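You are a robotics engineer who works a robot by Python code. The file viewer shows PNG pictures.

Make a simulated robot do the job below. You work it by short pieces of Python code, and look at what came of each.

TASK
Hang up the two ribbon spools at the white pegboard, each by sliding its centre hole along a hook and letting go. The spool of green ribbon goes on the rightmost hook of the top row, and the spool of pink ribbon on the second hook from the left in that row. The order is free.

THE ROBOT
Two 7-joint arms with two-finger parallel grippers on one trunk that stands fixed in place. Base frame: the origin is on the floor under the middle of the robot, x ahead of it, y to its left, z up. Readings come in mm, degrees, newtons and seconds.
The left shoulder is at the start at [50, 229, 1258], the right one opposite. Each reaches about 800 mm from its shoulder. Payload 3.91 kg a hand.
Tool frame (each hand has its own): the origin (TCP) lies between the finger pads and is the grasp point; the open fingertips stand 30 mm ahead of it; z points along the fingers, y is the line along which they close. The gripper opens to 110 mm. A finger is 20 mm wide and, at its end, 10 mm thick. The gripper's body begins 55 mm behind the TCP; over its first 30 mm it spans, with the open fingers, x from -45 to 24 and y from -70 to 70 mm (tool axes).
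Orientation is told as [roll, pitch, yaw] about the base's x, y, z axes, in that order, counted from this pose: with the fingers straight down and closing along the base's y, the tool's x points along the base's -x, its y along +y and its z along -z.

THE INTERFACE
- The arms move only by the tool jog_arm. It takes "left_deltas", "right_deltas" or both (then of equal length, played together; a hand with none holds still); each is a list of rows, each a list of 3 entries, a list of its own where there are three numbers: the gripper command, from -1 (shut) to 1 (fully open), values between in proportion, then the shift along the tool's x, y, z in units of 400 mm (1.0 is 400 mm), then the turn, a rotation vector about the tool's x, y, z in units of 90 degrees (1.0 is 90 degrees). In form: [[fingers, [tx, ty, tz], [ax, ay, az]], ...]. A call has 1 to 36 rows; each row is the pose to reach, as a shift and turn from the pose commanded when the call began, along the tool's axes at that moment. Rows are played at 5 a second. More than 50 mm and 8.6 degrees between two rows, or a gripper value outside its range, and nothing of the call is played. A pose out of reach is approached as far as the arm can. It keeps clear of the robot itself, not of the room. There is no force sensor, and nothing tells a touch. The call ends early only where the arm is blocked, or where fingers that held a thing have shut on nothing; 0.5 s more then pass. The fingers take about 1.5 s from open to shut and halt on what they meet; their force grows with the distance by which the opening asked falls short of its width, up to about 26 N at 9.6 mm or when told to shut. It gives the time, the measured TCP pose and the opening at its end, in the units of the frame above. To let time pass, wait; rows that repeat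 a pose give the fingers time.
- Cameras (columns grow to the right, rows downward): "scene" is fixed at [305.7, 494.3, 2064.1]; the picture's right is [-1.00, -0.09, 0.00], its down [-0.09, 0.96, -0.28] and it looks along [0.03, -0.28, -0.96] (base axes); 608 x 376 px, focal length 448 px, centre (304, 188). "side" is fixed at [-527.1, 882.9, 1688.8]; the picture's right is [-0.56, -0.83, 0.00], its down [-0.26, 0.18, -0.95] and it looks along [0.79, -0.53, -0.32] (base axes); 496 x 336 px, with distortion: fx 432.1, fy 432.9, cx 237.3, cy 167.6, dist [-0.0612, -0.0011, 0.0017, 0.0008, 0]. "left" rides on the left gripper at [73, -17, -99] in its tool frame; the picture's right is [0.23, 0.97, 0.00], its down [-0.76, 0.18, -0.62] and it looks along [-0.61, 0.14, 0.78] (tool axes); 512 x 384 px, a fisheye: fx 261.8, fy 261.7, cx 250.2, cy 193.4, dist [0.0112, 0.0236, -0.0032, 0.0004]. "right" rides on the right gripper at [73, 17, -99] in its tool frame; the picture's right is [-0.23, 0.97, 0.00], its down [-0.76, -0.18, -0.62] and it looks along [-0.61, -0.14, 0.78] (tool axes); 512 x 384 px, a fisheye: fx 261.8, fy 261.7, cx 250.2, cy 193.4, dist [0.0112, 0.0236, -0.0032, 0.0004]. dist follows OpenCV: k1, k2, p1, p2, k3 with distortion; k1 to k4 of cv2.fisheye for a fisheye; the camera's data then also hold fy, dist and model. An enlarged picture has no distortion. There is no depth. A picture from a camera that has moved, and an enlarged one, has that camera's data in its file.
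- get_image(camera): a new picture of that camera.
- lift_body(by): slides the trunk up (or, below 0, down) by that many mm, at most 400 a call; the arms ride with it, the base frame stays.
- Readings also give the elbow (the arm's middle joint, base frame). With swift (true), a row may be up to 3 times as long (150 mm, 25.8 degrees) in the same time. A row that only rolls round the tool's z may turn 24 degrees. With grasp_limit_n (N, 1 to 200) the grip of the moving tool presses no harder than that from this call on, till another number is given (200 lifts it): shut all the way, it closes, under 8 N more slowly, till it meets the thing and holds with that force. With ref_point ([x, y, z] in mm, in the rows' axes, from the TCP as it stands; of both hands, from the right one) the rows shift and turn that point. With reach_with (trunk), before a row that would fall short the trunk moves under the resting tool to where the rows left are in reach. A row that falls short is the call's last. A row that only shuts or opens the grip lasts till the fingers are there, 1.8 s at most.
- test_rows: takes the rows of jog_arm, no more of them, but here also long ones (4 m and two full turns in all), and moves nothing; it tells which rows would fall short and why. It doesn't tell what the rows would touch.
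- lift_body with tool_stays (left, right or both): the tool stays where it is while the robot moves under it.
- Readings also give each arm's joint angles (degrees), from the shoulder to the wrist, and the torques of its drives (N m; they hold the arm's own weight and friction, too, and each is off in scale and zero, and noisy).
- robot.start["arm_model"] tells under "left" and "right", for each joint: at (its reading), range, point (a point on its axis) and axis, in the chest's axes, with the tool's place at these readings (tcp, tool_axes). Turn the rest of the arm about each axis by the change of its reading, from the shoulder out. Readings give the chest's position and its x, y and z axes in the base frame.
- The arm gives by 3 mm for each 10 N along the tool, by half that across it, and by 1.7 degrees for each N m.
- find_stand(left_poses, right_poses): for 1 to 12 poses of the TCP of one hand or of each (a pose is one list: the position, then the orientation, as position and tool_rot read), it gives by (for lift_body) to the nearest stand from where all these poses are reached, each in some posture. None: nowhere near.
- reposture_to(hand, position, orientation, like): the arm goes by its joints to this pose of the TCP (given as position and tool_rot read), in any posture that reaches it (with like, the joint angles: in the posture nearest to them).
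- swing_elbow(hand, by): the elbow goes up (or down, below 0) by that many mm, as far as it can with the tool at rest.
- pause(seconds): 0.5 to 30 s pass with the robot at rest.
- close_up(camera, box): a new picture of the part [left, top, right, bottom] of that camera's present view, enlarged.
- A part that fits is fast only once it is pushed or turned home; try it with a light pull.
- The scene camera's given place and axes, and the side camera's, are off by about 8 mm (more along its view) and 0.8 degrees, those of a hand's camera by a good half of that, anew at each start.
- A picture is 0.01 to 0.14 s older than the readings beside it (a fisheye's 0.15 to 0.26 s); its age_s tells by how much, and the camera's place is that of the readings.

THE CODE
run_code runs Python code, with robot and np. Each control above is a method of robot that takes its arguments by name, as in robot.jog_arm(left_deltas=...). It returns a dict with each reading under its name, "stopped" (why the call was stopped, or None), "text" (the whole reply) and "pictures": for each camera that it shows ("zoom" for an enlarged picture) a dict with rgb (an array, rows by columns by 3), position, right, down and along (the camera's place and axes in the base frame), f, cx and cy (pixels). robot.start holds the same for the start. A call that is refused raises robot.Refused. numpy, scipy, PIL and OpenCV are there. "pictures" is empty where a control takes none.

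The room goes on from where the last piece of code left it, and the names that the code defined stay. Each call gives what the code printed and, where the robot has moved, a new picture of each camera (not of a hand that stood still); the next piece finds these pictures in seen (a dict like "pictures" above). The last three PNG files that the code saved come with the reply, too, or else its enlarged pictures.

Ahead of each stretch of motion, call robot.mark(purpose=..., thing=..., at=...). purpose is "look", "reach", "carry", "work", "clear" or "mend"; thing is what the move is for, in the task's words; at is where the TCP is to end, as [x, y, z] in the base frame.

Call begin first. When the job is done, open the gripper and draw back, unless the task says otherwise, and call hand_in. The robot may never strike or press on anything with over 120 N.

Request:
begin()

```text
The code runs in /workdir/runs/start0.
time_s: 0.0
left_position: [243.1, 338.2, 1430.6]
left_tool_rot: [-0.1, 0.0, 0.0]
left_opening: 109.7
left_joint angles: [17.7, 134.9, 23.2, 99.6, -33.6, 115.2, -154.3]
left_joint torques: [2.64, 6.63, 3.11, -4.39, -0.04, 0.07, -0.03]
left_elbow: [-0.5, 441.4, 1477.5]
right_position: [284.5, 37.5, 1418.5]
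right_tool_rot: [0.1, 0.0, 0.0]
right_opening: 110.1
right_joint angles: [133.2, 3.6, -72.0, 77.5, -48.2, 114.0, -89.7]
right_joint torques: [12.34, 3.73, 1.85, -2.95, 0.03, 0.07, -0.16]
right_elbow: [271.9, -232.5, 1477.0]
trunk travel left (down, up): [-478.0, 25.0]
chest position: [0.5, 0.5, 1258.3]
chest axes: [[1.0, 0.0002, 0.0], [-0.0002, 1.0, 0.0], [0.0, 0.0, 1.0]]
at 0 s; pictures: scene, right, left, side
```

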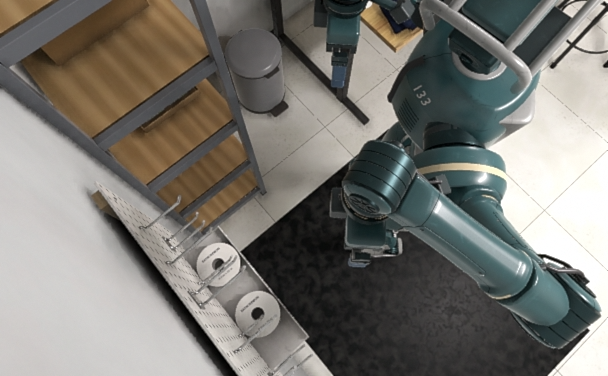

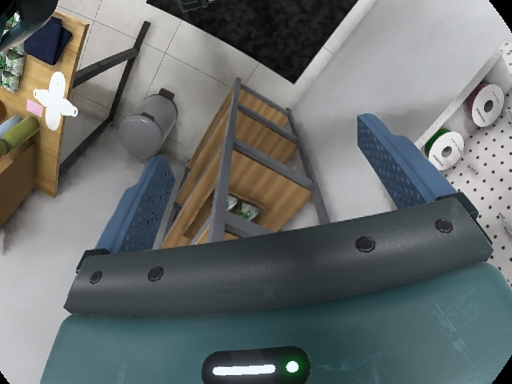

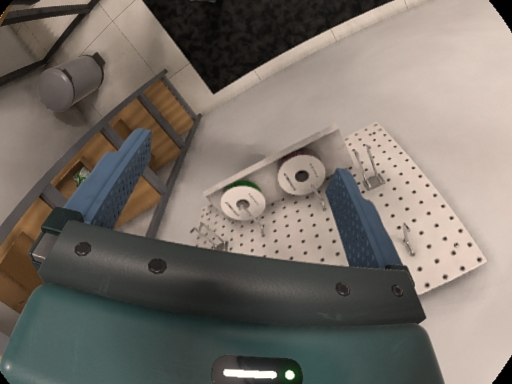

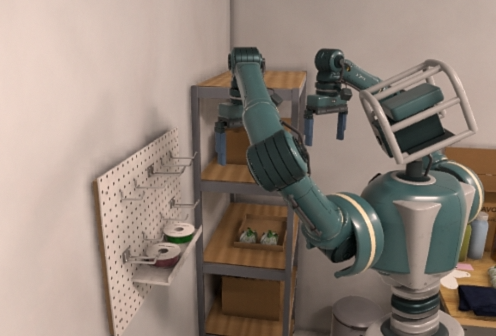

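```python
import pprint
s=robot.start
for k,v in s.items():
    if k not in ('pictures',): print(k, v)
for k,p in s['pictures'].items():
    print(k,{a:b for a,b in p.items() if a!='rgb'})
z1=robot.close_up(camera='scene',box=[90,170,330,376])
z2=robot.close_up(camera='side',box=[85,120,225,300])
z3=robot.close_up(camera='left',box=[180,110,500,310])
for z in (z1,z2,z3):
    print({a:(b if a!='rgb' else b.shape) for a,b in z['pictures']['zoom'].items()})
```

```text
stopped None
text time_s: 0.0
left_position: [243.1, 338.2, 1430.6]
left_tool_rot: [-0.1, 0.0, 0.0]
left_opening: 109.7
left_joint angles: [17.7, 134.9, 23.2, 99.6, -33.6, 115.2, -154.3]
left_joint torques: [2.64, 6.63, 3.11, -4.39, -0.04, 0.07, -0.03]
left_elbow: [-0.5, 441.4, 1477.5]
right_position: [284.5, 37.5, 1418.5]
right_tool_rot: [0.1, 0.0, 0.0]
right_opening: 110.1
right_joint angles: [133.2, 3.6, -72.0, 77.5, -48.2, 114.0, -89.7]
right_joint torques: [12.34, 3.73, 1.85, -2.95, 0.03, 0.07, -0.16]
right_elbow: [271.9, -232.5, 1477.0]
trunk travel left (down, up): [-478.0, 25.0]
chest position: [0.5, 0.5, 1258.3]
chest axes: [[1.0, 0.0002, 0.0], [-0.0002, 1.0, 0.0], [0.0, 0.0, 1.0]]
time_s 0.0
left_position [243.1, 338.2, 1430.6]
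left_tool_rot [-0.1, 0.0, 0.0]
left_opening 109.7
left_joint angles [17.7, 134.9, 23.2, 99.6, -33.6, 115.2, -154.3]
left_joint torques [2.64, 6.63, 3.11, -4.39, -0.04, 0.07, -0.03]
left_elbow [-0.5, 441.4, 1477.5]
right_position [284.5, 37.5, 1418.5]
right_tool_rot [0.1, 0.0, 0.0]
right_opening 110.1
right_joint angles [133.2, 3.6, -72.0, 77.5, -48.2, 114.0, -89.7]
right_joint torques [12.34, 3.73, 1.85, -2.95, 0.03, 0.07, -0.16]
right_elbow [271.9, -232.5, 1477.0]
trunk travel left (down, up) [-478.0, 25.0]
chest position [0.5, 0.5, 1258.3]
chest axes [[1.0, 0.0002, 0.0], [-0.0002, 1.0, 0.0], [0.0, 0.0, 1.0]]
arm_model {'left': {'at': [17.66, 134.91, 23.18, 99.56, -33.61, 115.16, -154.35], 'range': [[-66.0, 170.0], [-23.0, 147.0], [-147.0, 147.0], [2.0, 144.0], [-164.0, 164.0], [-115.0, 115.0], [-172.0, 172.0]], 'point': [[50.0, 164.6, 0.0], [50.0, 229.0, 0.0], [30.1, 294.9, 62.6], [-0.6, 443.0, 219.4], [76.2, 418.4, 275.3], [242.6, 338.6, 362.1], [242.6, 338.6, 307.1]], 'axis': [[0.0, -1.0, 0.0], [0.9529, 0.0, 0.3033], [0.2141, -0.7082, -0.6727], [0.5726, 0.649, -0.501], [-0.816, 0.3916, -0.4252], [0.4327, 0.9015, 0.0], [-0.0001, 0.0001, 1.0]], 'slides': [False, False, False, False, False, False, False], 'tcp': [242.7, 338.5, 172.1], 'tool_axes': [[-1.0, -0.0002, -0.0001], [-0.0002, 1.0, -0.0001], [0.0001, -0.0001, -1.0]]}, 'right': {'at': [133.22, 3.65, -72.04, 77.48, -48.15, 114.01, -89.68], 'range': [[-66.0, 170.0], [-23.0, 147.0], [-147.0, 147.0], [2.0, 144.0], [-164.0, 164.0], [-115.0, 115.0], [-172.0, 172.0]], 'point': [[50.0, -164.6, 0.0], [50.0, -229.0, 0.0], [117.6, -234.9, 63.6], [272.1, -229.7, 217.2], [286.5, -147.4, 268.5], [285.4, 38.8, 351.8], [285.4, 38.9, 296.8]], 'axis': [[0.0, -1.0, 0.0], [0.6847, 0.0, -0.7288], [0.7273, -0.0636, 0.6834], [-0.6657, -0.3078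, 0.6798], [-0.0054, 0.913, 0.408], [-1.0, -0.0057, -0.0004], [0.0004, 0.0013, -1.0]], 'slides': [False, False, False, False, False, False, False], 'tcp': [285.5, 39.0, 161.8], 'tool_axes': [[-1.0, -0.0002, -0.0004], [-0.0002, 1.0, 0.0013], [0.0004, 0.0013, -1.0]]}}
scene {'position': array([ 305.7,  494.3, 2064.1]), 'right': array([-0.9957, -0.0927,  0.    ]), 'down': array([-0.089 ,  0.9553, -0.2819]), 'along': array([ 0.0261, -0.2807, -0.9595]), 'f': 448.5, 'cx': 304.0, 'cy': 188.0, 'age_s': 0.122}
right {'position': array([ 211.8,   55.4, 1519. ]), 'right': array([0.2275, 0.9737, 0.002 ]), 'down': array([ 0.7611, -0.1791,  0.6234]), 'along': array([ 0.6074, -0.1403, -0.7819]), 'f': 261.8, 'cx': 250.2, 'cy': 193.4, 'fy': 261.7, 'dist': array([ 0.0112,  0.0236, -0.0032,  0.0004]), 'model': 'fisheye', 'age_s': 0.23}
left {'position': array([ 168.9,  321.2, 1526.7]), 'right': array([-2.264e-01,  9.740e-01, -1.000e-04]), 'down': array([0.7618, 0.1772, 0.6231]), 'along': array([ 0.607 ,  0.141 , -0.7821]), 'f': 261.8, 'cx': 250.2, 'cy': 193.4, 'fy': 261.7, 'dist': array([ 0.0112,  0.0236, -0.0032,  0.0004]), 'model': 'fisheye', 'age_s': 0.179}
side {'position': array([-527.1,  882.9, 1688.8]), 'right': array([-0.5601, -0.8284,  0.    ]), 'down': array([-0.2629,  0.1778, -0.9483]), 'along': array([ 0.7856, -0.5312, -0.3174]), 'f': 432.1, 'cx': 237.3, 'cy': 167.6, 'fy': 432.9, 'dist': array([-0.0612, -0.0011,  0.0017,  0.0008,  0.    ]), 'model': 'radial', 'age_s': 0.117}
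{'position': array([ 305.7,  494.3, 2064.1]), 'right': array([-0.9957, -0.0927,  0.    ]), 'down': array([-0.089 ,  0.9553, -0.2819]), 'along': array([ 0.0261, -0.2807, -0.9595]), 'f': 818.7, 'cx': 475.6, 'cy': 32.9, 'age_s': 0.122, 'rgb': (376, 608, 3)}
{'position': array([-527.1,  882.9, 1688.8]), 'right': array([-0.5601, -0.8284,  0.    ]), 'down': array([-0.2629,  0.1778, -0.9483]), 'along': array([ 0.7856, -0.5312, -0.3174]), 'f': 785.6, 'cx': 399.5, 'cy': 87.3, 'age_s': 0.117, 'rgb': (331, 496, 3)}
{'position': array([ 168.9,  321.2, 1526.7]), 'right': array([-2.264e-01,  9.740e-01, -1.000e-04]), 'down': array([0.7618, 0.1772, 0.6231]), 'along': array([ 0.607 ,  0.141 , -0.7821]), 'f': 290.2, 'cx': 85.0, 'cy': 224.2, 'age_s': 0.179, 'rgb': (512, 512, 3)}
at 0 s; pictures: 002_zoom.png, 003_zoom.png, 004_zoom.png
```

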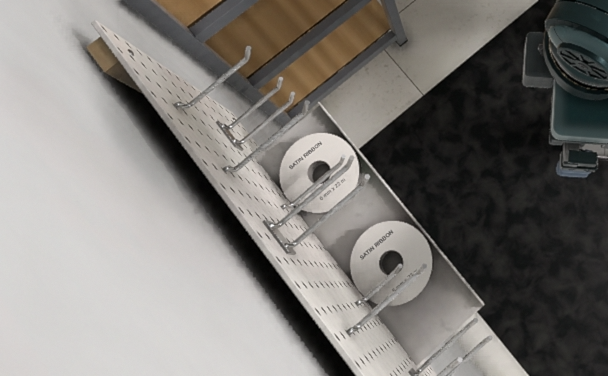

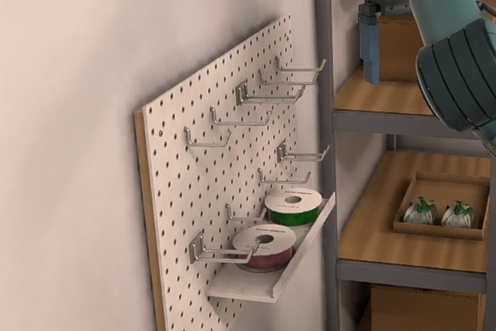

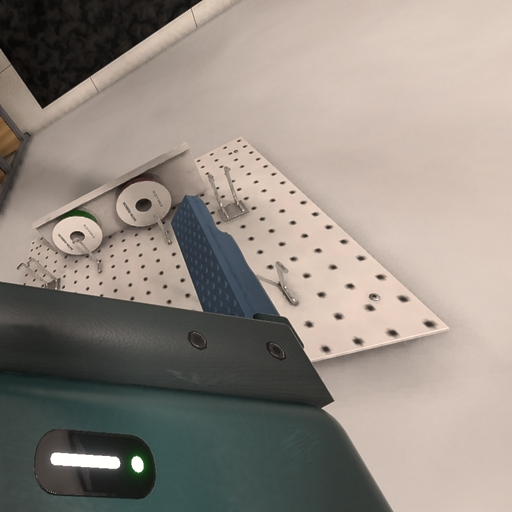

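```python
import cv2
from PIL import Image
def zoom(cam,box,name=None,scale=2):
    p=robot.close_up(camera=cam,box=box)['pictures']['zoom']
    if name:
        im=Image.fromarray(p['rgb']); im=im.resize((im.width*scale,im.height*scale),Image.LANCZOS); im.save(name)
        p=dict(p); p['rgb']=np.array(im); p['f']=p['f']*scale; p['cx']=p['cx']*scale; p['cy']=p['cy']*scale
        if 'fy' in p: p['fy']*=scale
    print(name,{a:(b if a!='rgb' else b.shape) for a,b in p.items() if a in('f','cx','cy','rgb','along')})
    return p
A=zoom('side',[110,140,210,208],'a.png')
B=zoom('side',[110,190,210,290],'b.png')
C=zoom('scene',[130,185,250,265],'c.png')
```

```text
a.png {'along': array([ 0.7856, -0.5312, -0.3174]), 'f': 4186.0, 'cx': 1249.0, 'cy': 268.6, 'rgb': (662, 992, 3)}
b.png {'along': array([ 0.7856, -0.5312, -0.3174]), 'f': 2831.2, 'cx': 1006.6, 'cy': -146.4, 'rgb': (662, 992, 3)}
c.png {'along': array([ 0.0261, -0.2807, -0.9595]), 'f': 4216.4, 'cx': 1679.6, 'cy': 28.2, 'rgb': (752, 1216, 3)}
at 0 s; pictures: a.png, b.png, c.png
```

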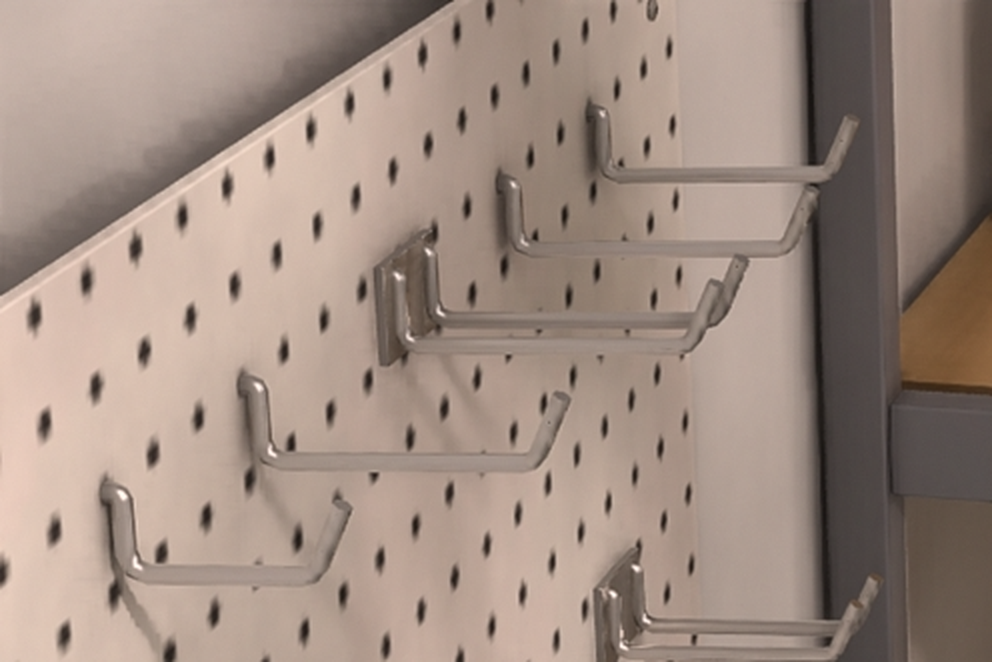

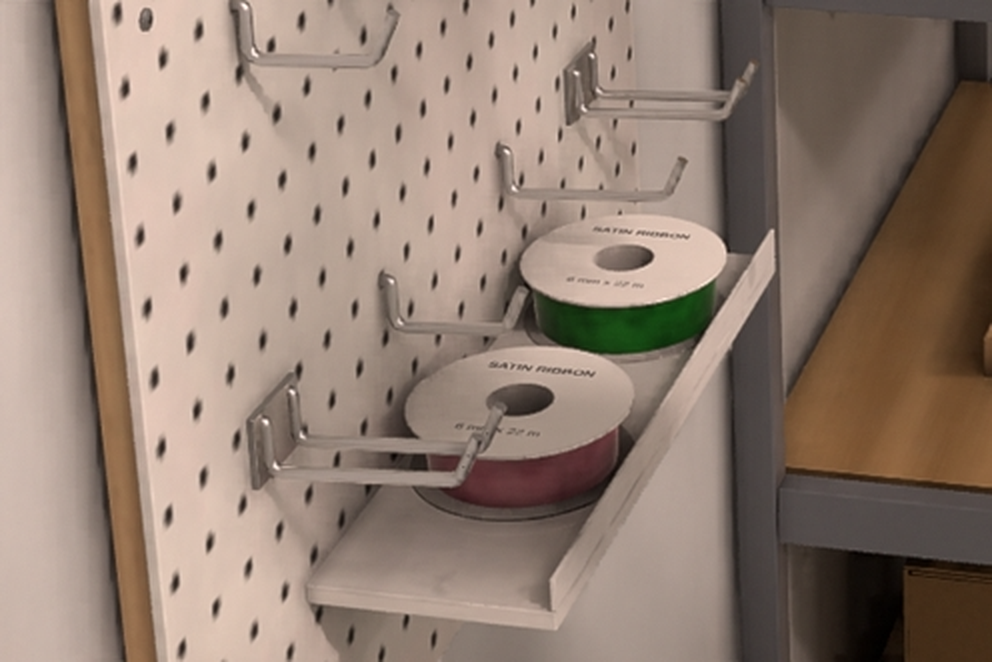

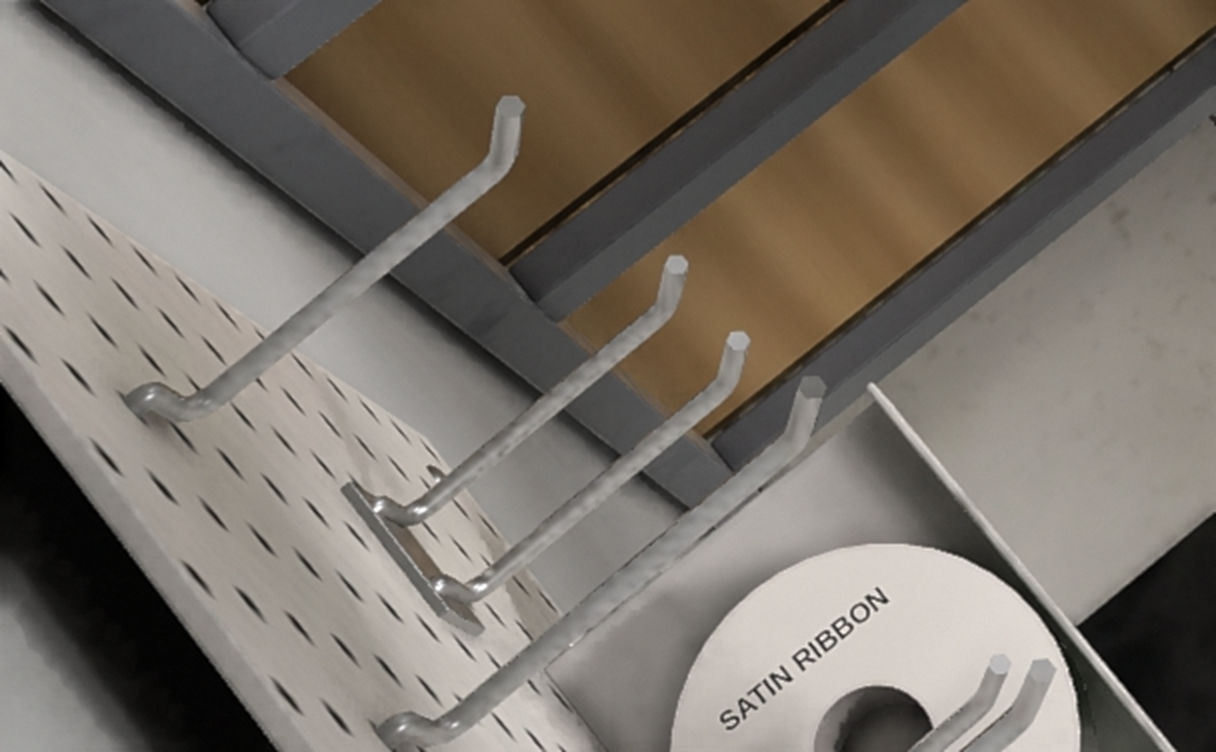

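```python
D=zoom('scene',[170,230,290,310],'d.png')
E=zoom('scene',[190,285,330,376],'e.png')
F=zoom('left',[190,130,360,260],'f.png')
```

```text
d.png {'along': array([ 0.0261, -0.2807, -0.9595]), 'f': 4216.4, 'cx': 1303.6, 'cy': -394.8, 'rgb': (752, 1216, 3)}
e.png {'along': array([ 0.0261, -0.2807, -0.9595]), 'f': 3706.6, 'cx': 971.6, 'cy': -801.6, 'rgb': (752, 1216, 3)}
f.png {'along': array([ 0.607 ,  0.141 , -0.7821]), 'f': 1476.4, 'cx': 352.6, 'cy': 501.2, 'rgb': (1024, 1024, 3)}
at 0 s; pictures: d.png, e.png, f.png
```

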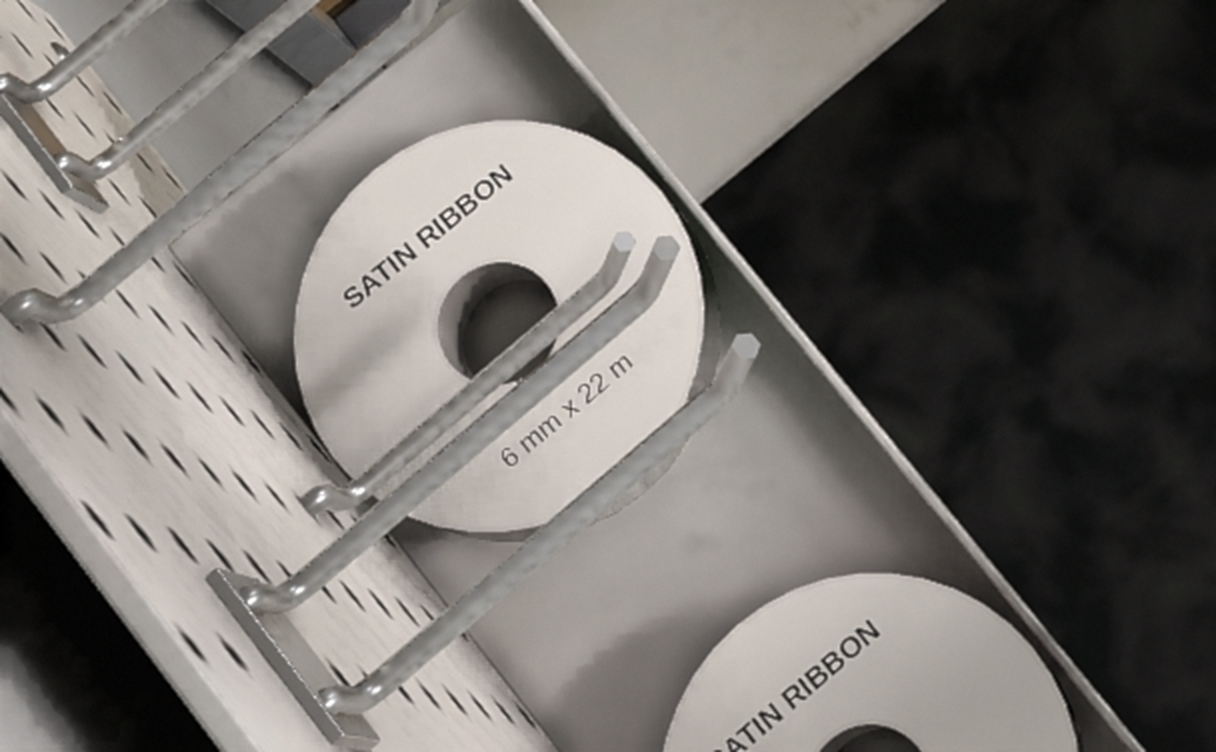

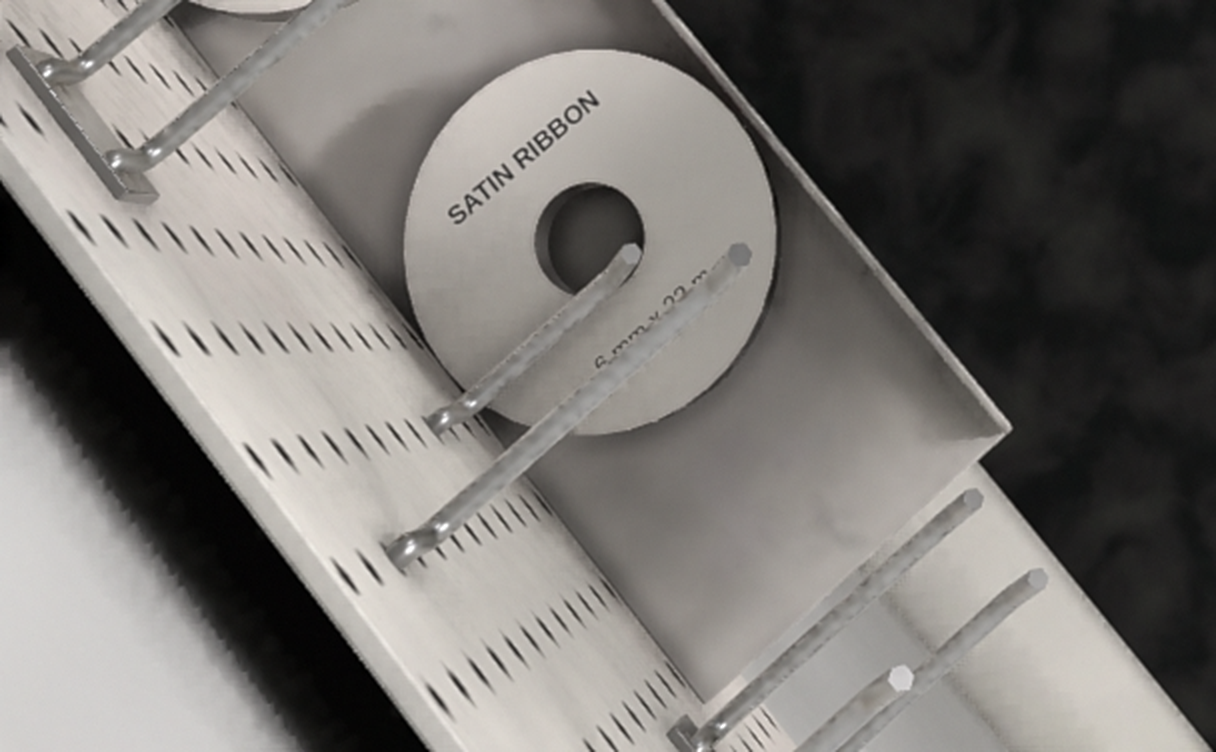

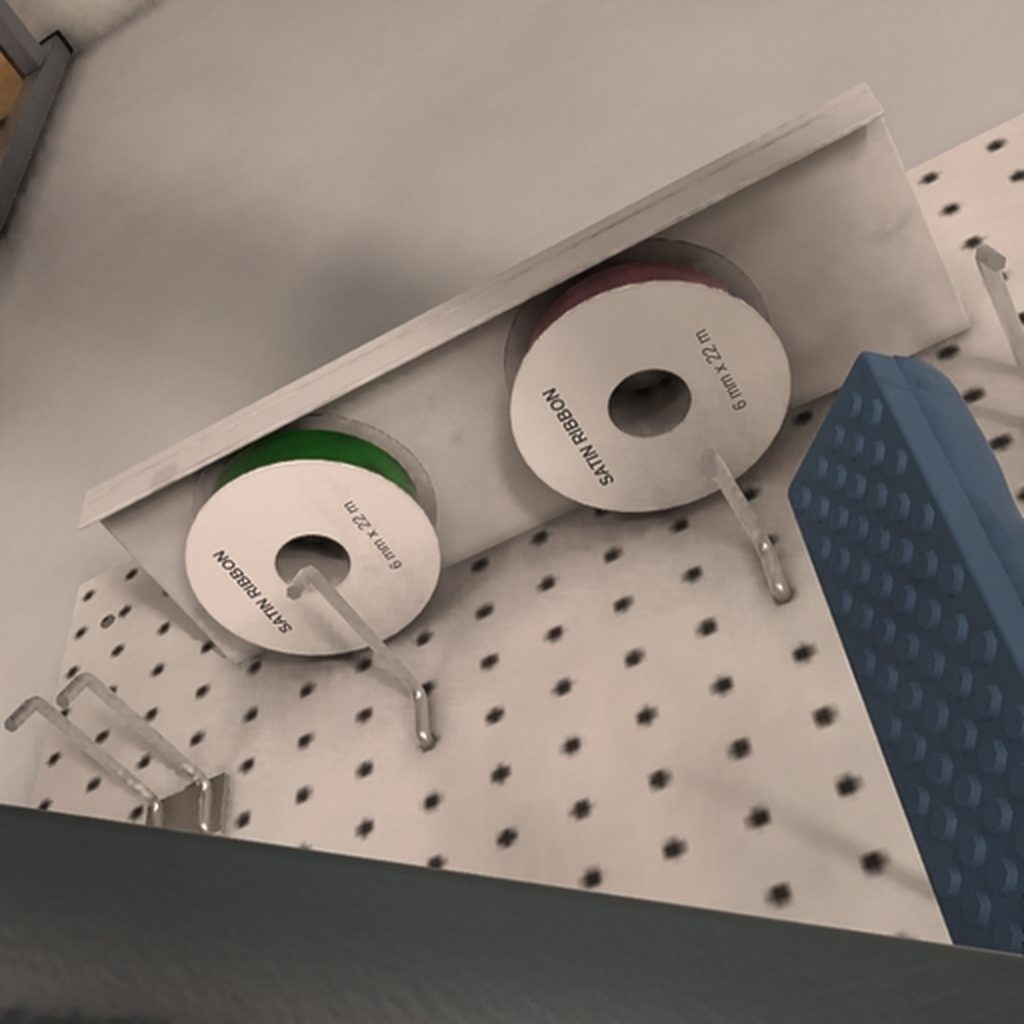

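```python
G=zoom('right',[410,40,512,260],'g.png')
H=zoom('left',[330,115,500,300],'h.png')
I=zoom('side',[85,115,215,336],'i.png',3)
```

```text
g.png {'along': array([ 0.6074, -0.1403, -0.7819]), 'f': 730.6, 'cx': -378.4, 'cy': 743.0, 'rgb': (1024, 1024, 3)}
h.png {'along': array([ 0.607 ,  0.141 , -0.7821]), 'f': 903.8, 'cx': -284.6, 'cy': 430.6, 'rgb': (1024, 1024, 3)}
i.png {'along': array([ 0.7856, -0.5312, -0.3174]), 'f': 1914.8999999999999, 'cx': 1136.6999999999998, 'cy': 235.20000000000002, 'rgb': (993, 1488, 3)}
at 0 s; pictures: g.png, h.png, i.png
```

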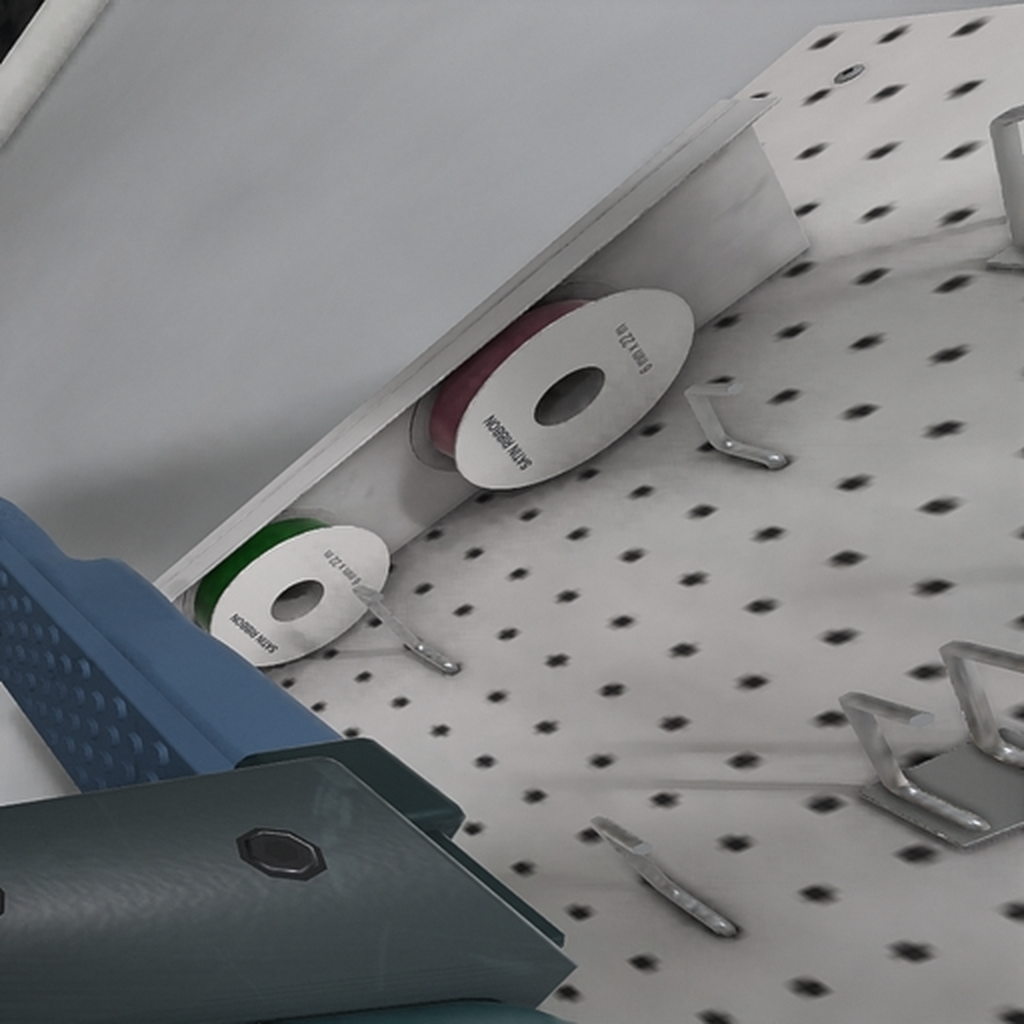

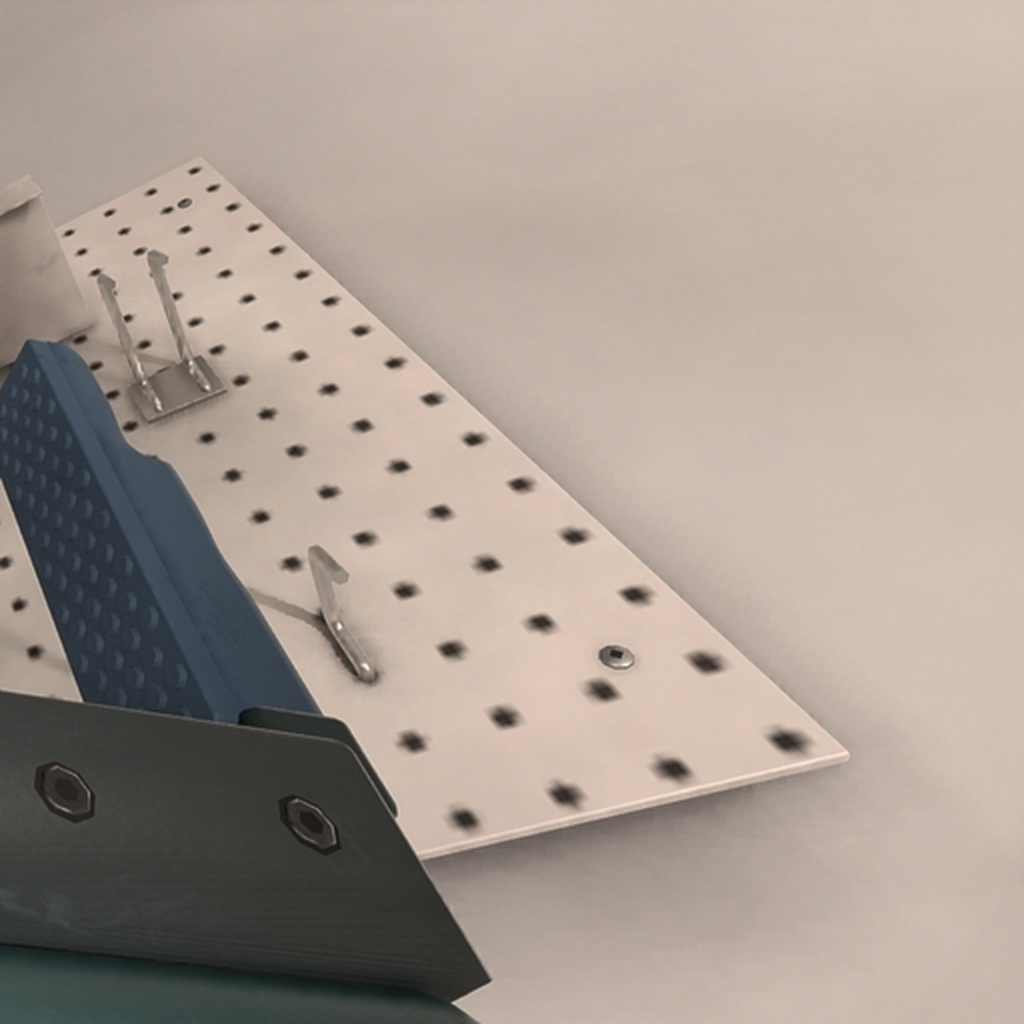

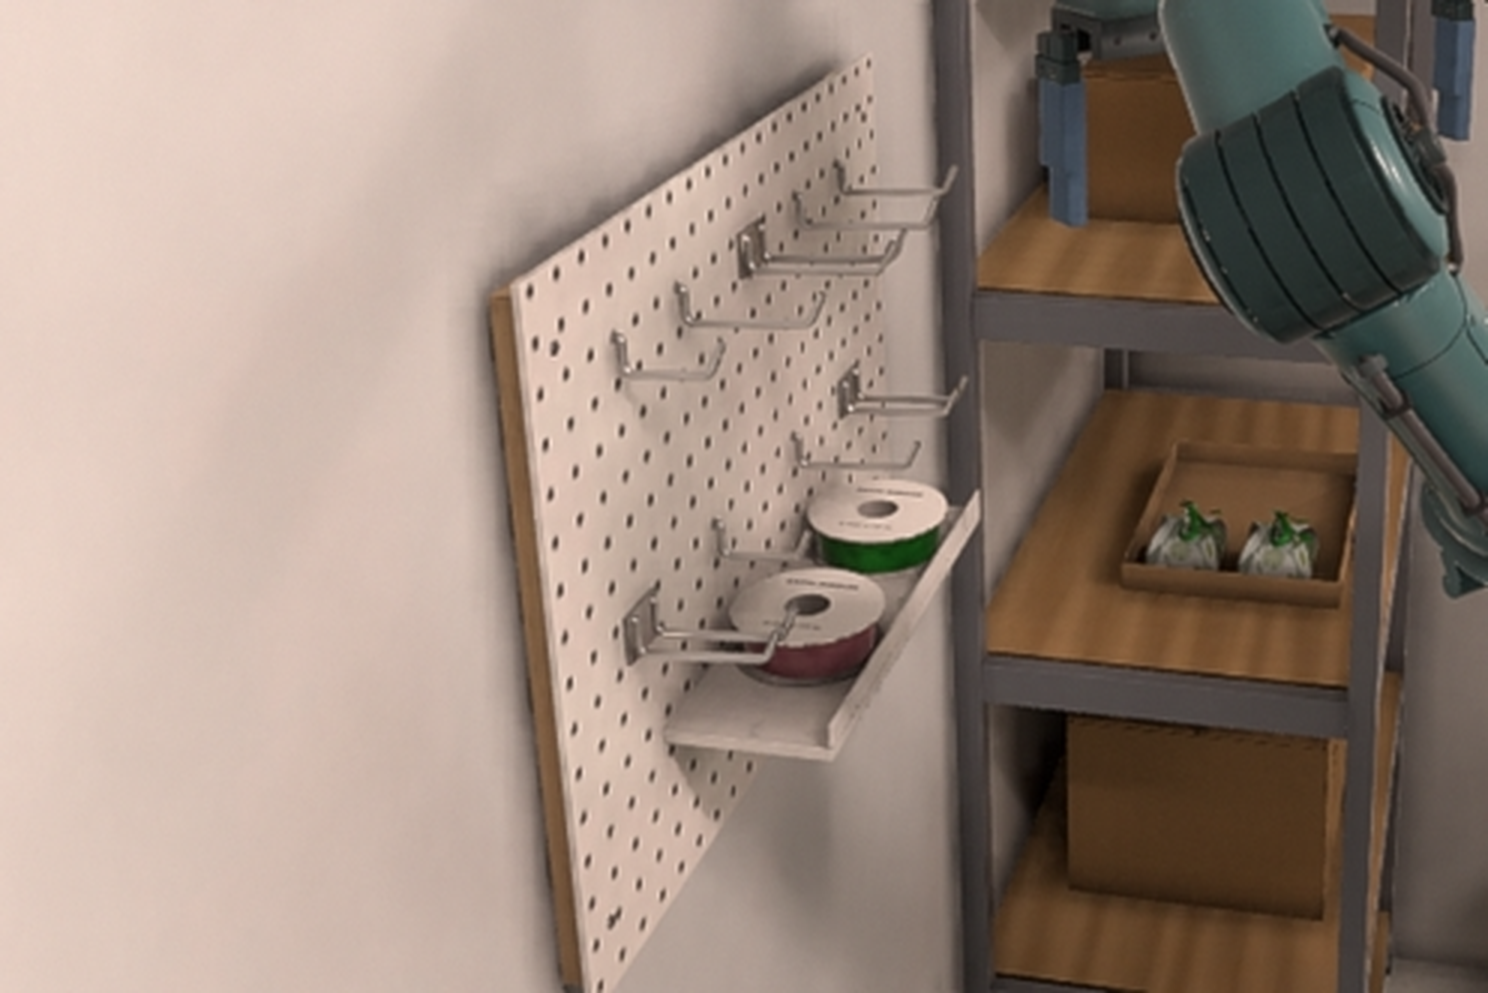

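```python
from scipy.spatial.transform import Rotation as Rot
from scipy.optimize import least_squares
pics={'A':(A,'side'),'B':(B,'side'),'I':(I,'side'),'C':(C,'scene'),'D':(D,'scene'),'E':(E,'scene'),'F':(F,'left'),'H':(H,'left'),'G':(G,'right')}
obs={
'g':{'B':(624,257),'D':(499,323),'F':(313,563),'G':(298,600)},
'p':{'B':(520,399),'E':(590,239),'F':(650,403),'G':(570,396)},
'H5t':{'A':(851,120),'C':(510,106)},
'H5b':{'A':(592,108),'C':(135,403)},
'H4t':{'A':(812,189),'C':(812,388),'G':(644,850)},
'H4b':{'A':(502,178),'C':(387,732),'G':(730,931)},
'H3rt':{'A':(740,260),'D':(666,247),'G':(925,718)},
'H3lt':{'A':(715,284),'D':(746,345)},
'H2t':{'A':(562,397),'E':(739,254)},
'H2b':{'A':(245,380),'E':(394,553)},
'H1t':{'A':(343,505),'E':(901,678),'H':(339,576)},
'H1b':{'A':(108,488),'H':(368,675)},
'Lgt':{'B':(682,161),'D':(624,242),'F':(294,591)},
'Lgb':{'B':(500,149),'D':(310,501),'F':(429,743),'G':(452,668)},
'Lpt':{'B':(523,290),'E':(631,253),'F':(710,460),'G':(737,388)},
'Lpb':{'B':(383,277),'E':(435,424),'F':(783,596),'G':(781,461)},
'LRrt':{'B':(753,64),'C':(675,265),'F':(11,724)},
'LRlt':{'B':(743,81),'C':(738,341),'F':(62,700)},
'LLrt':{'B':(499,406),'E':(973,497),'H':(108,282)},
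'LLlt':{'B':(478,436),'E':(1037,578),'H':(160,259)},
'lipR':{'B':(773,229),'C':(872,385),'F':(86,492)},
'lipL':{'B':(553,582),'E':(1010,428),'F':(883,113),'G':(778,99)},
'shBL':{'B':(307,586),'E':(706,700),'F':(969,326),'G':(808,245)},
'screwTL':{'I':(555,347),'H':(616,657)},
'screwBL':{'I':(618,915),'H':(184,203),'G':(849,73)},
'cornTL':{'I':(513,286),'H':(848,754)},
}
cams=['side','scene','left','right']
def camM(p): return np.array([p['right'],p['down'],p['along']]).T
def corr(p,d):
    M=camM(p); U,_,Vt=np.linalg.svd(M); M=U@Vt
    return np.array(p['position'])+M@d[:3], M@Rot.from_rotvec(np.radians(d[3:])).as_matrix()
def proj(p,d,X):
    o,M=corr(p,d); q=(np.asarray(X)-o)@M
    return np.stack([p['cx']+p['f']*q[...,0]/q[...,2],p['cy']+p['f']*q[...,1]/q[...,2]],-1)
def ray(p,d,uv):
    o,M=corr(p,d); v=M@np.array([(uv[0]-p['cx'])/p['f'],(uv[1]-p['cy'])/p['f'],1]); return o,v/np.linalg.norm(v)
cd={c:np.zeros(6) for c in cams}
def tri(ob):
    Aa=np.zeros((3,3)); b=np.zeros(3); rs=[]
    for k,uv in ob.items():
        o,v=ray(pics[k][0],cd[pics[k][1]],uv); P=np.eye(3)-np.outer(v,v); Aa+=P; b+=P@o; rs.append((o,P))
    X=np.linalg.solve(Aa,b); return X,[round(float(np.linalg.norm(P@(X-o))),1) for o,P in rs]
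np.set_printoptions(precision=2,suppress=True,linewidth=160)
for n,ob in obs.items(): print(n,*tri(ob))
sig={'side':[8,8,12,.8,.8,.8],'scene':[8,8,12,.8,.8,.8],'left':[4,4,5,.45,.45,.45],'right':[4,4,5,.45,.45,.45]}
def BA():
    names=list(obs)
    x0=np.concatenate([cd[c] for c in cams]+[tri(obs[n])[0] for n in names])
    def f(x):
        r=[]
        dd={c:x[6*i:6*i+6] for i,c in enumerate(cams)}
        cc={k:corr(p,dd[c]) for k,(p,c) in pics.items()}
        for c in cams: r+=list(dd[c]/np.array(sig[c])*1.5)
        for j,n in enumerate(names):
            X=x[24+3*j:27+3*j]
            for k,uv in obs[n].items():
                p=pics[k][0]; o,M=cc[k]; v=M@np.array([(uv[0]-p['cx'])/p['f'],(uv[1]-p['cy'])/p['f'],1]); v/=np.linalg.norm(v)
                r+=list(np.cross(v,X-o)/0.6)
        return np.array(r)
    res=least_squares(f,x0,loss='soft_l1',f_scale=2)
    for i,c in enumerate(cams): cd[c]=res.x[6*i:6*i+6]
    return {n:res.x[24+3*j:27+3*j] for j,n in enumerate(names)}
P=BA()
print(cd)
for n,ob in obs.items(): print(n,*tri(ob))
```

```text
g [ 496.87  393.92 1131.51] [4.5, 8.9, 11.7, 2.8]
p [ 405.07  485.45 1132.09] [3.6, 8.9, 11.8, 3.2]
H5t [ 532.05  312.72 1334.68] [2.3, 2.3]
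H5b [ 588.08  371.52 1334.63] [3.2, 3.2]
H4t [ 471.32  359.13 1340.76] [4.3, 2.9, 5.2]
H4b [ 535.45  424.19 1338.82] [4.4, 3.6, 5.4]
H3rt [ 424.44  405.34 1341.12] [3.8, 1.8, 4.4]
H3lt [ 407.35  420.63 1338.73] [1.3, 1.3]
H2t [ 349.29  491.3  1339.78] [1.2, 1.2]
H2b [ 406.62  549.39 1338.81] [1.6, 1.6]
H1t [ 319.55  558.67 1337.77] [1.0, 8.9, 9.2]
H1b [ 369.04  596.77 1335.04] [2.0, 2.0]
Lgt [ 463.03  380.27 1185.04] [2.8, 9.1, 10.8]
Lgb [ 519.14  439.13 1186.67] [4.8, 8.7, 11.3, 2.9]
Lpt [ 388.76  488.13 1187.18] [3.0, 7.8, 10.6, 4.2]
Lpb [ 429.36  528.55 1187.83] [3.7, 8.9, 11.9, 3.3]
LRrt [ 542.75  301.3  1184.45] [3.7, 8.7, 11.2]
LRlt [ 526.58  316.3  1185.13] [3.7, 9.0, 11.1]
LLrt [ 309.13  533.68 1185.44] [0.6, 9.6, 9.8]
LLlt [ 293.66  549.13 1185.87] [0.1, 9.9, 10.0]
lipR [ 509.92  310.07 1110.15] [1.9, 7.5, 7.9]
lipL [ 300.89  521.42 1117.05] [3.1, 8.8, 11.8, 3.7]
shBL [ 368.59  589.67 1103.45] [2.9, 9.8, 12.1, 3.3]
screwTL [ 325.91  639.45 1352.52] [1.8, 1.8]
screwBL [ 318.53  638.86 1037.85] [3.5, 7.0, 6.2]
cornTL [ 310.01  659.86 1392.15] [1.7, 1.7]
{'side': array([2.97, 0.43, 7.29, 0.51, 0.01, 0.06]), 'scene': array([-0.53, -2.95,  6.47,  0.39, -0.07,  1.04]), 'left': array([ 5.39,  0.4 , -3.75,  0.31,  0.04, -0.02]), 'right': array([-1.32,  0.72,  3.51, -0.02,  0.11,  0.04])}
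g [ 495.32  388.8  1138.85] [0.1, 0.2, 0.2, 0.2]
p [ 404.79  479.69 1139.16] [0.1, 0.1, 0.2, 0.1]
H5t [ 531.98  305.15 1344.56] [0.1, 0.1]
H5b [ 588.47  362.52 1344.18] [0.1, 0.1]
H4t [ 471.64  351.29 1346.33] [0.3, 0.4, 0.3]
H4b [ 535.71  415.49 1344.4 ] [0.2, 0.2, 0.0]
H3rt [ 425.93  397.18 1346.09] [0.2, 0.4, 0.4]
H3lt [ 410.92  412.26 1346.11] [0.1, 0.1]
H2t [ 354.83  482.41 1345.73] [0.2, 0.2]
H2b [ 412.61  539.43 1344.5 ] [0.2, 0.2]
H1t [ 319.12  553.06 1344.83] [0.1, 0.2, 0.1]
H1b [ 358.96  593.04 1344.88] [0.0, 0.0]
Lgt [ 460.55  376.63 1194.44] [0.2, 0.2, 0.3]
Lgb [ 517.63  433.66 1193.13] [0.1, 0.5, 0.8, 0.4]
Lpt [ 388.63  482.58 1193.47] [0.6, 0.8, 2.0, 0.8]
Lpb [ 428.97  522.42 1194.07] [0.3, 0.2, 0.4, 0.5]
LRrt [ 539.5   298.05 1193.75] [0.2, 0.2, 0.3]
LRlt [ 523.5   313.   1194.41] [0.7, 0.4, 0.5]
LLrt [ 308.94  528.33 1194.89] [0.6, 0.1, 0.6]
LLlt [ 293.8   543.56 1195.22] [0.2, 0.5, 0.4]
lipR [ 506.4   306.89 1121.11] [4.6, 3.7, 7.6]
lipL [ 301.87  515.54 1124.23] [0.6, 0.5, 0.7, 0.3]
shBL [ 369.09  582.69 1110.74] [0.2, 0.2, 0.1, 0.1]
screwTL [ 317.52  634.9  1361.4 ] [0.0, 0.0]
screwBL [ 315.56  633.06 1047.56] [0.3, 0.6, 0.5]
cornTL [ 302.42  655.05 1399.8 ] [0.2, 0.2]
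at 0 s; pictures: none, as the robot has not moved
```

```python
del obs['lipR']['F']; del obs['Lpt']['F']
obs['H5k']={'A':(826,175),'C':(497,168)}
obs['H5j']={'A':(612,173),'C':(197,408)}
obs['H2k']={'A':(531,462)}
del obs['H2k']
P=BA(); print(cd)
Bp=np.array([P[k] for k in ['H5b','H4b','H2b','H1b','Lgb','Lpb','shBL']])
c0=Bp.mean(0); print(np.linalg.svd(Bp-c0)[2], c0)
U=np.array([1,-1,0])/2**.5; N=np.array([-1,-1,0])/2**.5; Z=np.array([0,0,1.])
O=np.array([475.8,475.8,0])
def tob(X): X=np.asarray(X)-O; return np.stack([X@U,X@N,X@Z],-1)
def frb(b): b=np.asarray(b,float); return O+b[...,0:1]*U+b[...,1:2]*N+b[...,2:3]*Z
for n in P: print(n,tob(P[n]))
def onplane(k,uv,ax,val):
    o,v=ray(pics[k][0],cd[pics[k][1]],uv); a=[U,N,Z][ax]; t=(val-(o-O)@a)/(v@a); return tob(o+t*v)
def circ(pts):
    pts=np.array(pts)[:,:2]; r=least_squares(lambda x:np.linalg.norm(pts-x[:2],axis=1)-x[2],[*pts.mean(0),40]); return r.x,r.fun
print('g',circ([onplane('D',uv,2,P['g'][2]) for uv in [(294,330),(505,120),(705,300),(490,533),(350,190),(640,170)]]))
print('gh',circ([onplane('D',uv,2,P['g'][2]) for uv in [(438,325),(500,262),(557,305),(460,372)]]))
print('p',circ([onplane('E',uv,2,P['p'][2]) for uv in [(404,245),(595,49),(777,235),(585,435)]]))
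print('ph',circ([onplane('E',uv,2,P['p'][2]) for uv in [(535,240),(592,183),(645,235),(570,292)]]))
for nm,uvs in {'H5':[(851,120),(826,175),(612,173),(720,174)],'H2':[(562,397),(531,462),(272,460),(400,461)]}.items():
    print(nm,[onplane('A',uv,0,tob(P[nm+'t'])[0]) for uv in uvs])
print('Lg',[onplane('B',uv,0,tob(P['Lgt'])[0]) for uv in [(668,195),(515,193)]])
print('Lp',[onplane('B',uv,0,tob(P['Lpt'])[0]) for uv in [(503,329),(400,326)]])
print('rod',[onplane('A',uv,0,tob(P['H2t'])[0]) for uv in [(400,453),(400,471)]])
J=zoom('side',[140,215,205,275],'j.png',3)
pics['J']=(J,'side')
def draw(k,curves,name,cols=None):
    p,c=pics[k]; im=p['rgb'].copy()
    for i,cv in enumerate(curves):
        uv=proj(p,cd[c],frb(cv)); col=[(255,0,0),(0,0,255),(0,200,0),(255,255,0),(255,0,255),(0,255,255)][i%6]
        cv2.polylines(im,[np.round((uv-0.5)*16).astype(np.int32)],False,col,1,cv2.LINE_AA,4)
    Image.fromarray(im).save(name)
th=np.linspace(0,2*np.pi,73)
def hc(c,r,z): return np.stack([c[0]+r*np.cos(th),c[1]+r*np.sin(th),z+0*th],-1)
g=tob(P['g']);p_=tob(P['p'])
draw('J',[hc(g,44.5,g[2]),hc(g,44.5,1110.7),hc(p_,44.5,p_[2]),hc(p_,44.5,1110.7)],'j.png')
```

```text
{'side': array([ 3.11,  0.69,  5.65,  0.49, -0.05,  0.02]), 'scene': array([-0.34, -2.56,  4.05,  0.41, -0.15,  0.98]), 'left': array([ 6.04,  0.06, -3.42,  0.29,  0.01,  0.03]), 'right': array([-1.61,  1.23,  3.98,  0.03,  0.08,  0.05])}
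[[-0.63  0.64 -0.44]
 [ 0.31 -0.31 -0.9 ]
 [ 0.71  0.71 -0.  ]] [ 460.1   493.78 1266.77]
g [  75.93   46.13 1137.07]
p [ -52.9    46.03 1137.61]
H5t [ 161.51   79.28 1343.46]
H5b [ 160.85   -1.57 1343.01]
H4t [  85.78   89.49 1345.37]
H4b [  85.67   -1.58 1343.35]
H3rt [  20.73   89.44 1345.19]
H3lt [  -0.68   89.45 1345.2 ]
H2t [ -90.37   79.63 1344.9 ]
H2b [ -89.9    -1.83 1343.63]
H1t [-165.87   54.98 1344.  ]
H1b [-165.9    -1.66 1344.01]
Lgt [  59.93   79.46 1192.81]
Lgb [  59.93   -1.56 1191.52]
Lpt [ -66.04   54.98 1192.72]
Lpb [ -66.05   -1.45 1192.66]
LRrt [ 172.02   79.01 1191.87]
LRlt [ 150.     79.79 1192.57]
LLrt [-155.47   79.7  1193.69]
LLlt [-177.01   79.67 1194.06]
lipR [ 144.27   94.01 1122.93]
lipL [-151.34   93.74 1122.86]
shBL [-151.3    -1.63 1109.22]
screwTL [-224.94   -1.9  1360.6 ]
screwBL [-224.94    0.75 1045.97]
cornTL [-249.92   -5.45 1399.11]
H5k [ 160.93   70.5  1325.99]
H5j [ 161.14    3.4  1322.79]
g (array([75.88, 45.87, 44.8 ]), array([-0.16, -0.11,  0.27, -0.06,  0.32, -0.27]))
gh (array([76.1 , 45.91, 13.17]), array([-0.01,  0.01, -0.01,  0.01]))
p (array([-52.99,  46.03,  44.69]), array([ 0.09, -0.09,  0.09, -0.09]))
ph (array([-52.89,  45.99,  13.1 ]), array([ 0.13, -0.11,  0.09, -0.11]))
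H5 [array([ 161.51,   79.03, 1343.42]), array([ 161.51,   70.73, 1325.88]), array([ 161.51,    3.51, 1322.7 ]), array([ 161.51,   37.61, 1324.31])]
H2 [array([ -90.37,   79.74, 1344.91]), array([ -90.37,   70.9 , 1327.56]), array([ -90.37,    3.65, 1323.3 ]), array([ -90.37,   37.11, 1325.41])]
Lg [array([  59.93,   72.65, 1176.5 ]), array([  59.93,    3.96, 1171.42])]
Lp [array([ -66.04,   46.03, 1175.09]), array([ -66.04,    3.75, 1172.21])]
rod [array([ -90.37,   37.25, 1327.51]), array([ -90.37,   36.93, 1322.79])]
j.png {'along': array([ 0.79, -0.53, -0.32]), 'f': 7083.599999999999, 'cx': 1812.0, 'cy': -776.0999999999999, 'rgb': (993, 1488, 3)}
at 0 s; pictures: j.png
```

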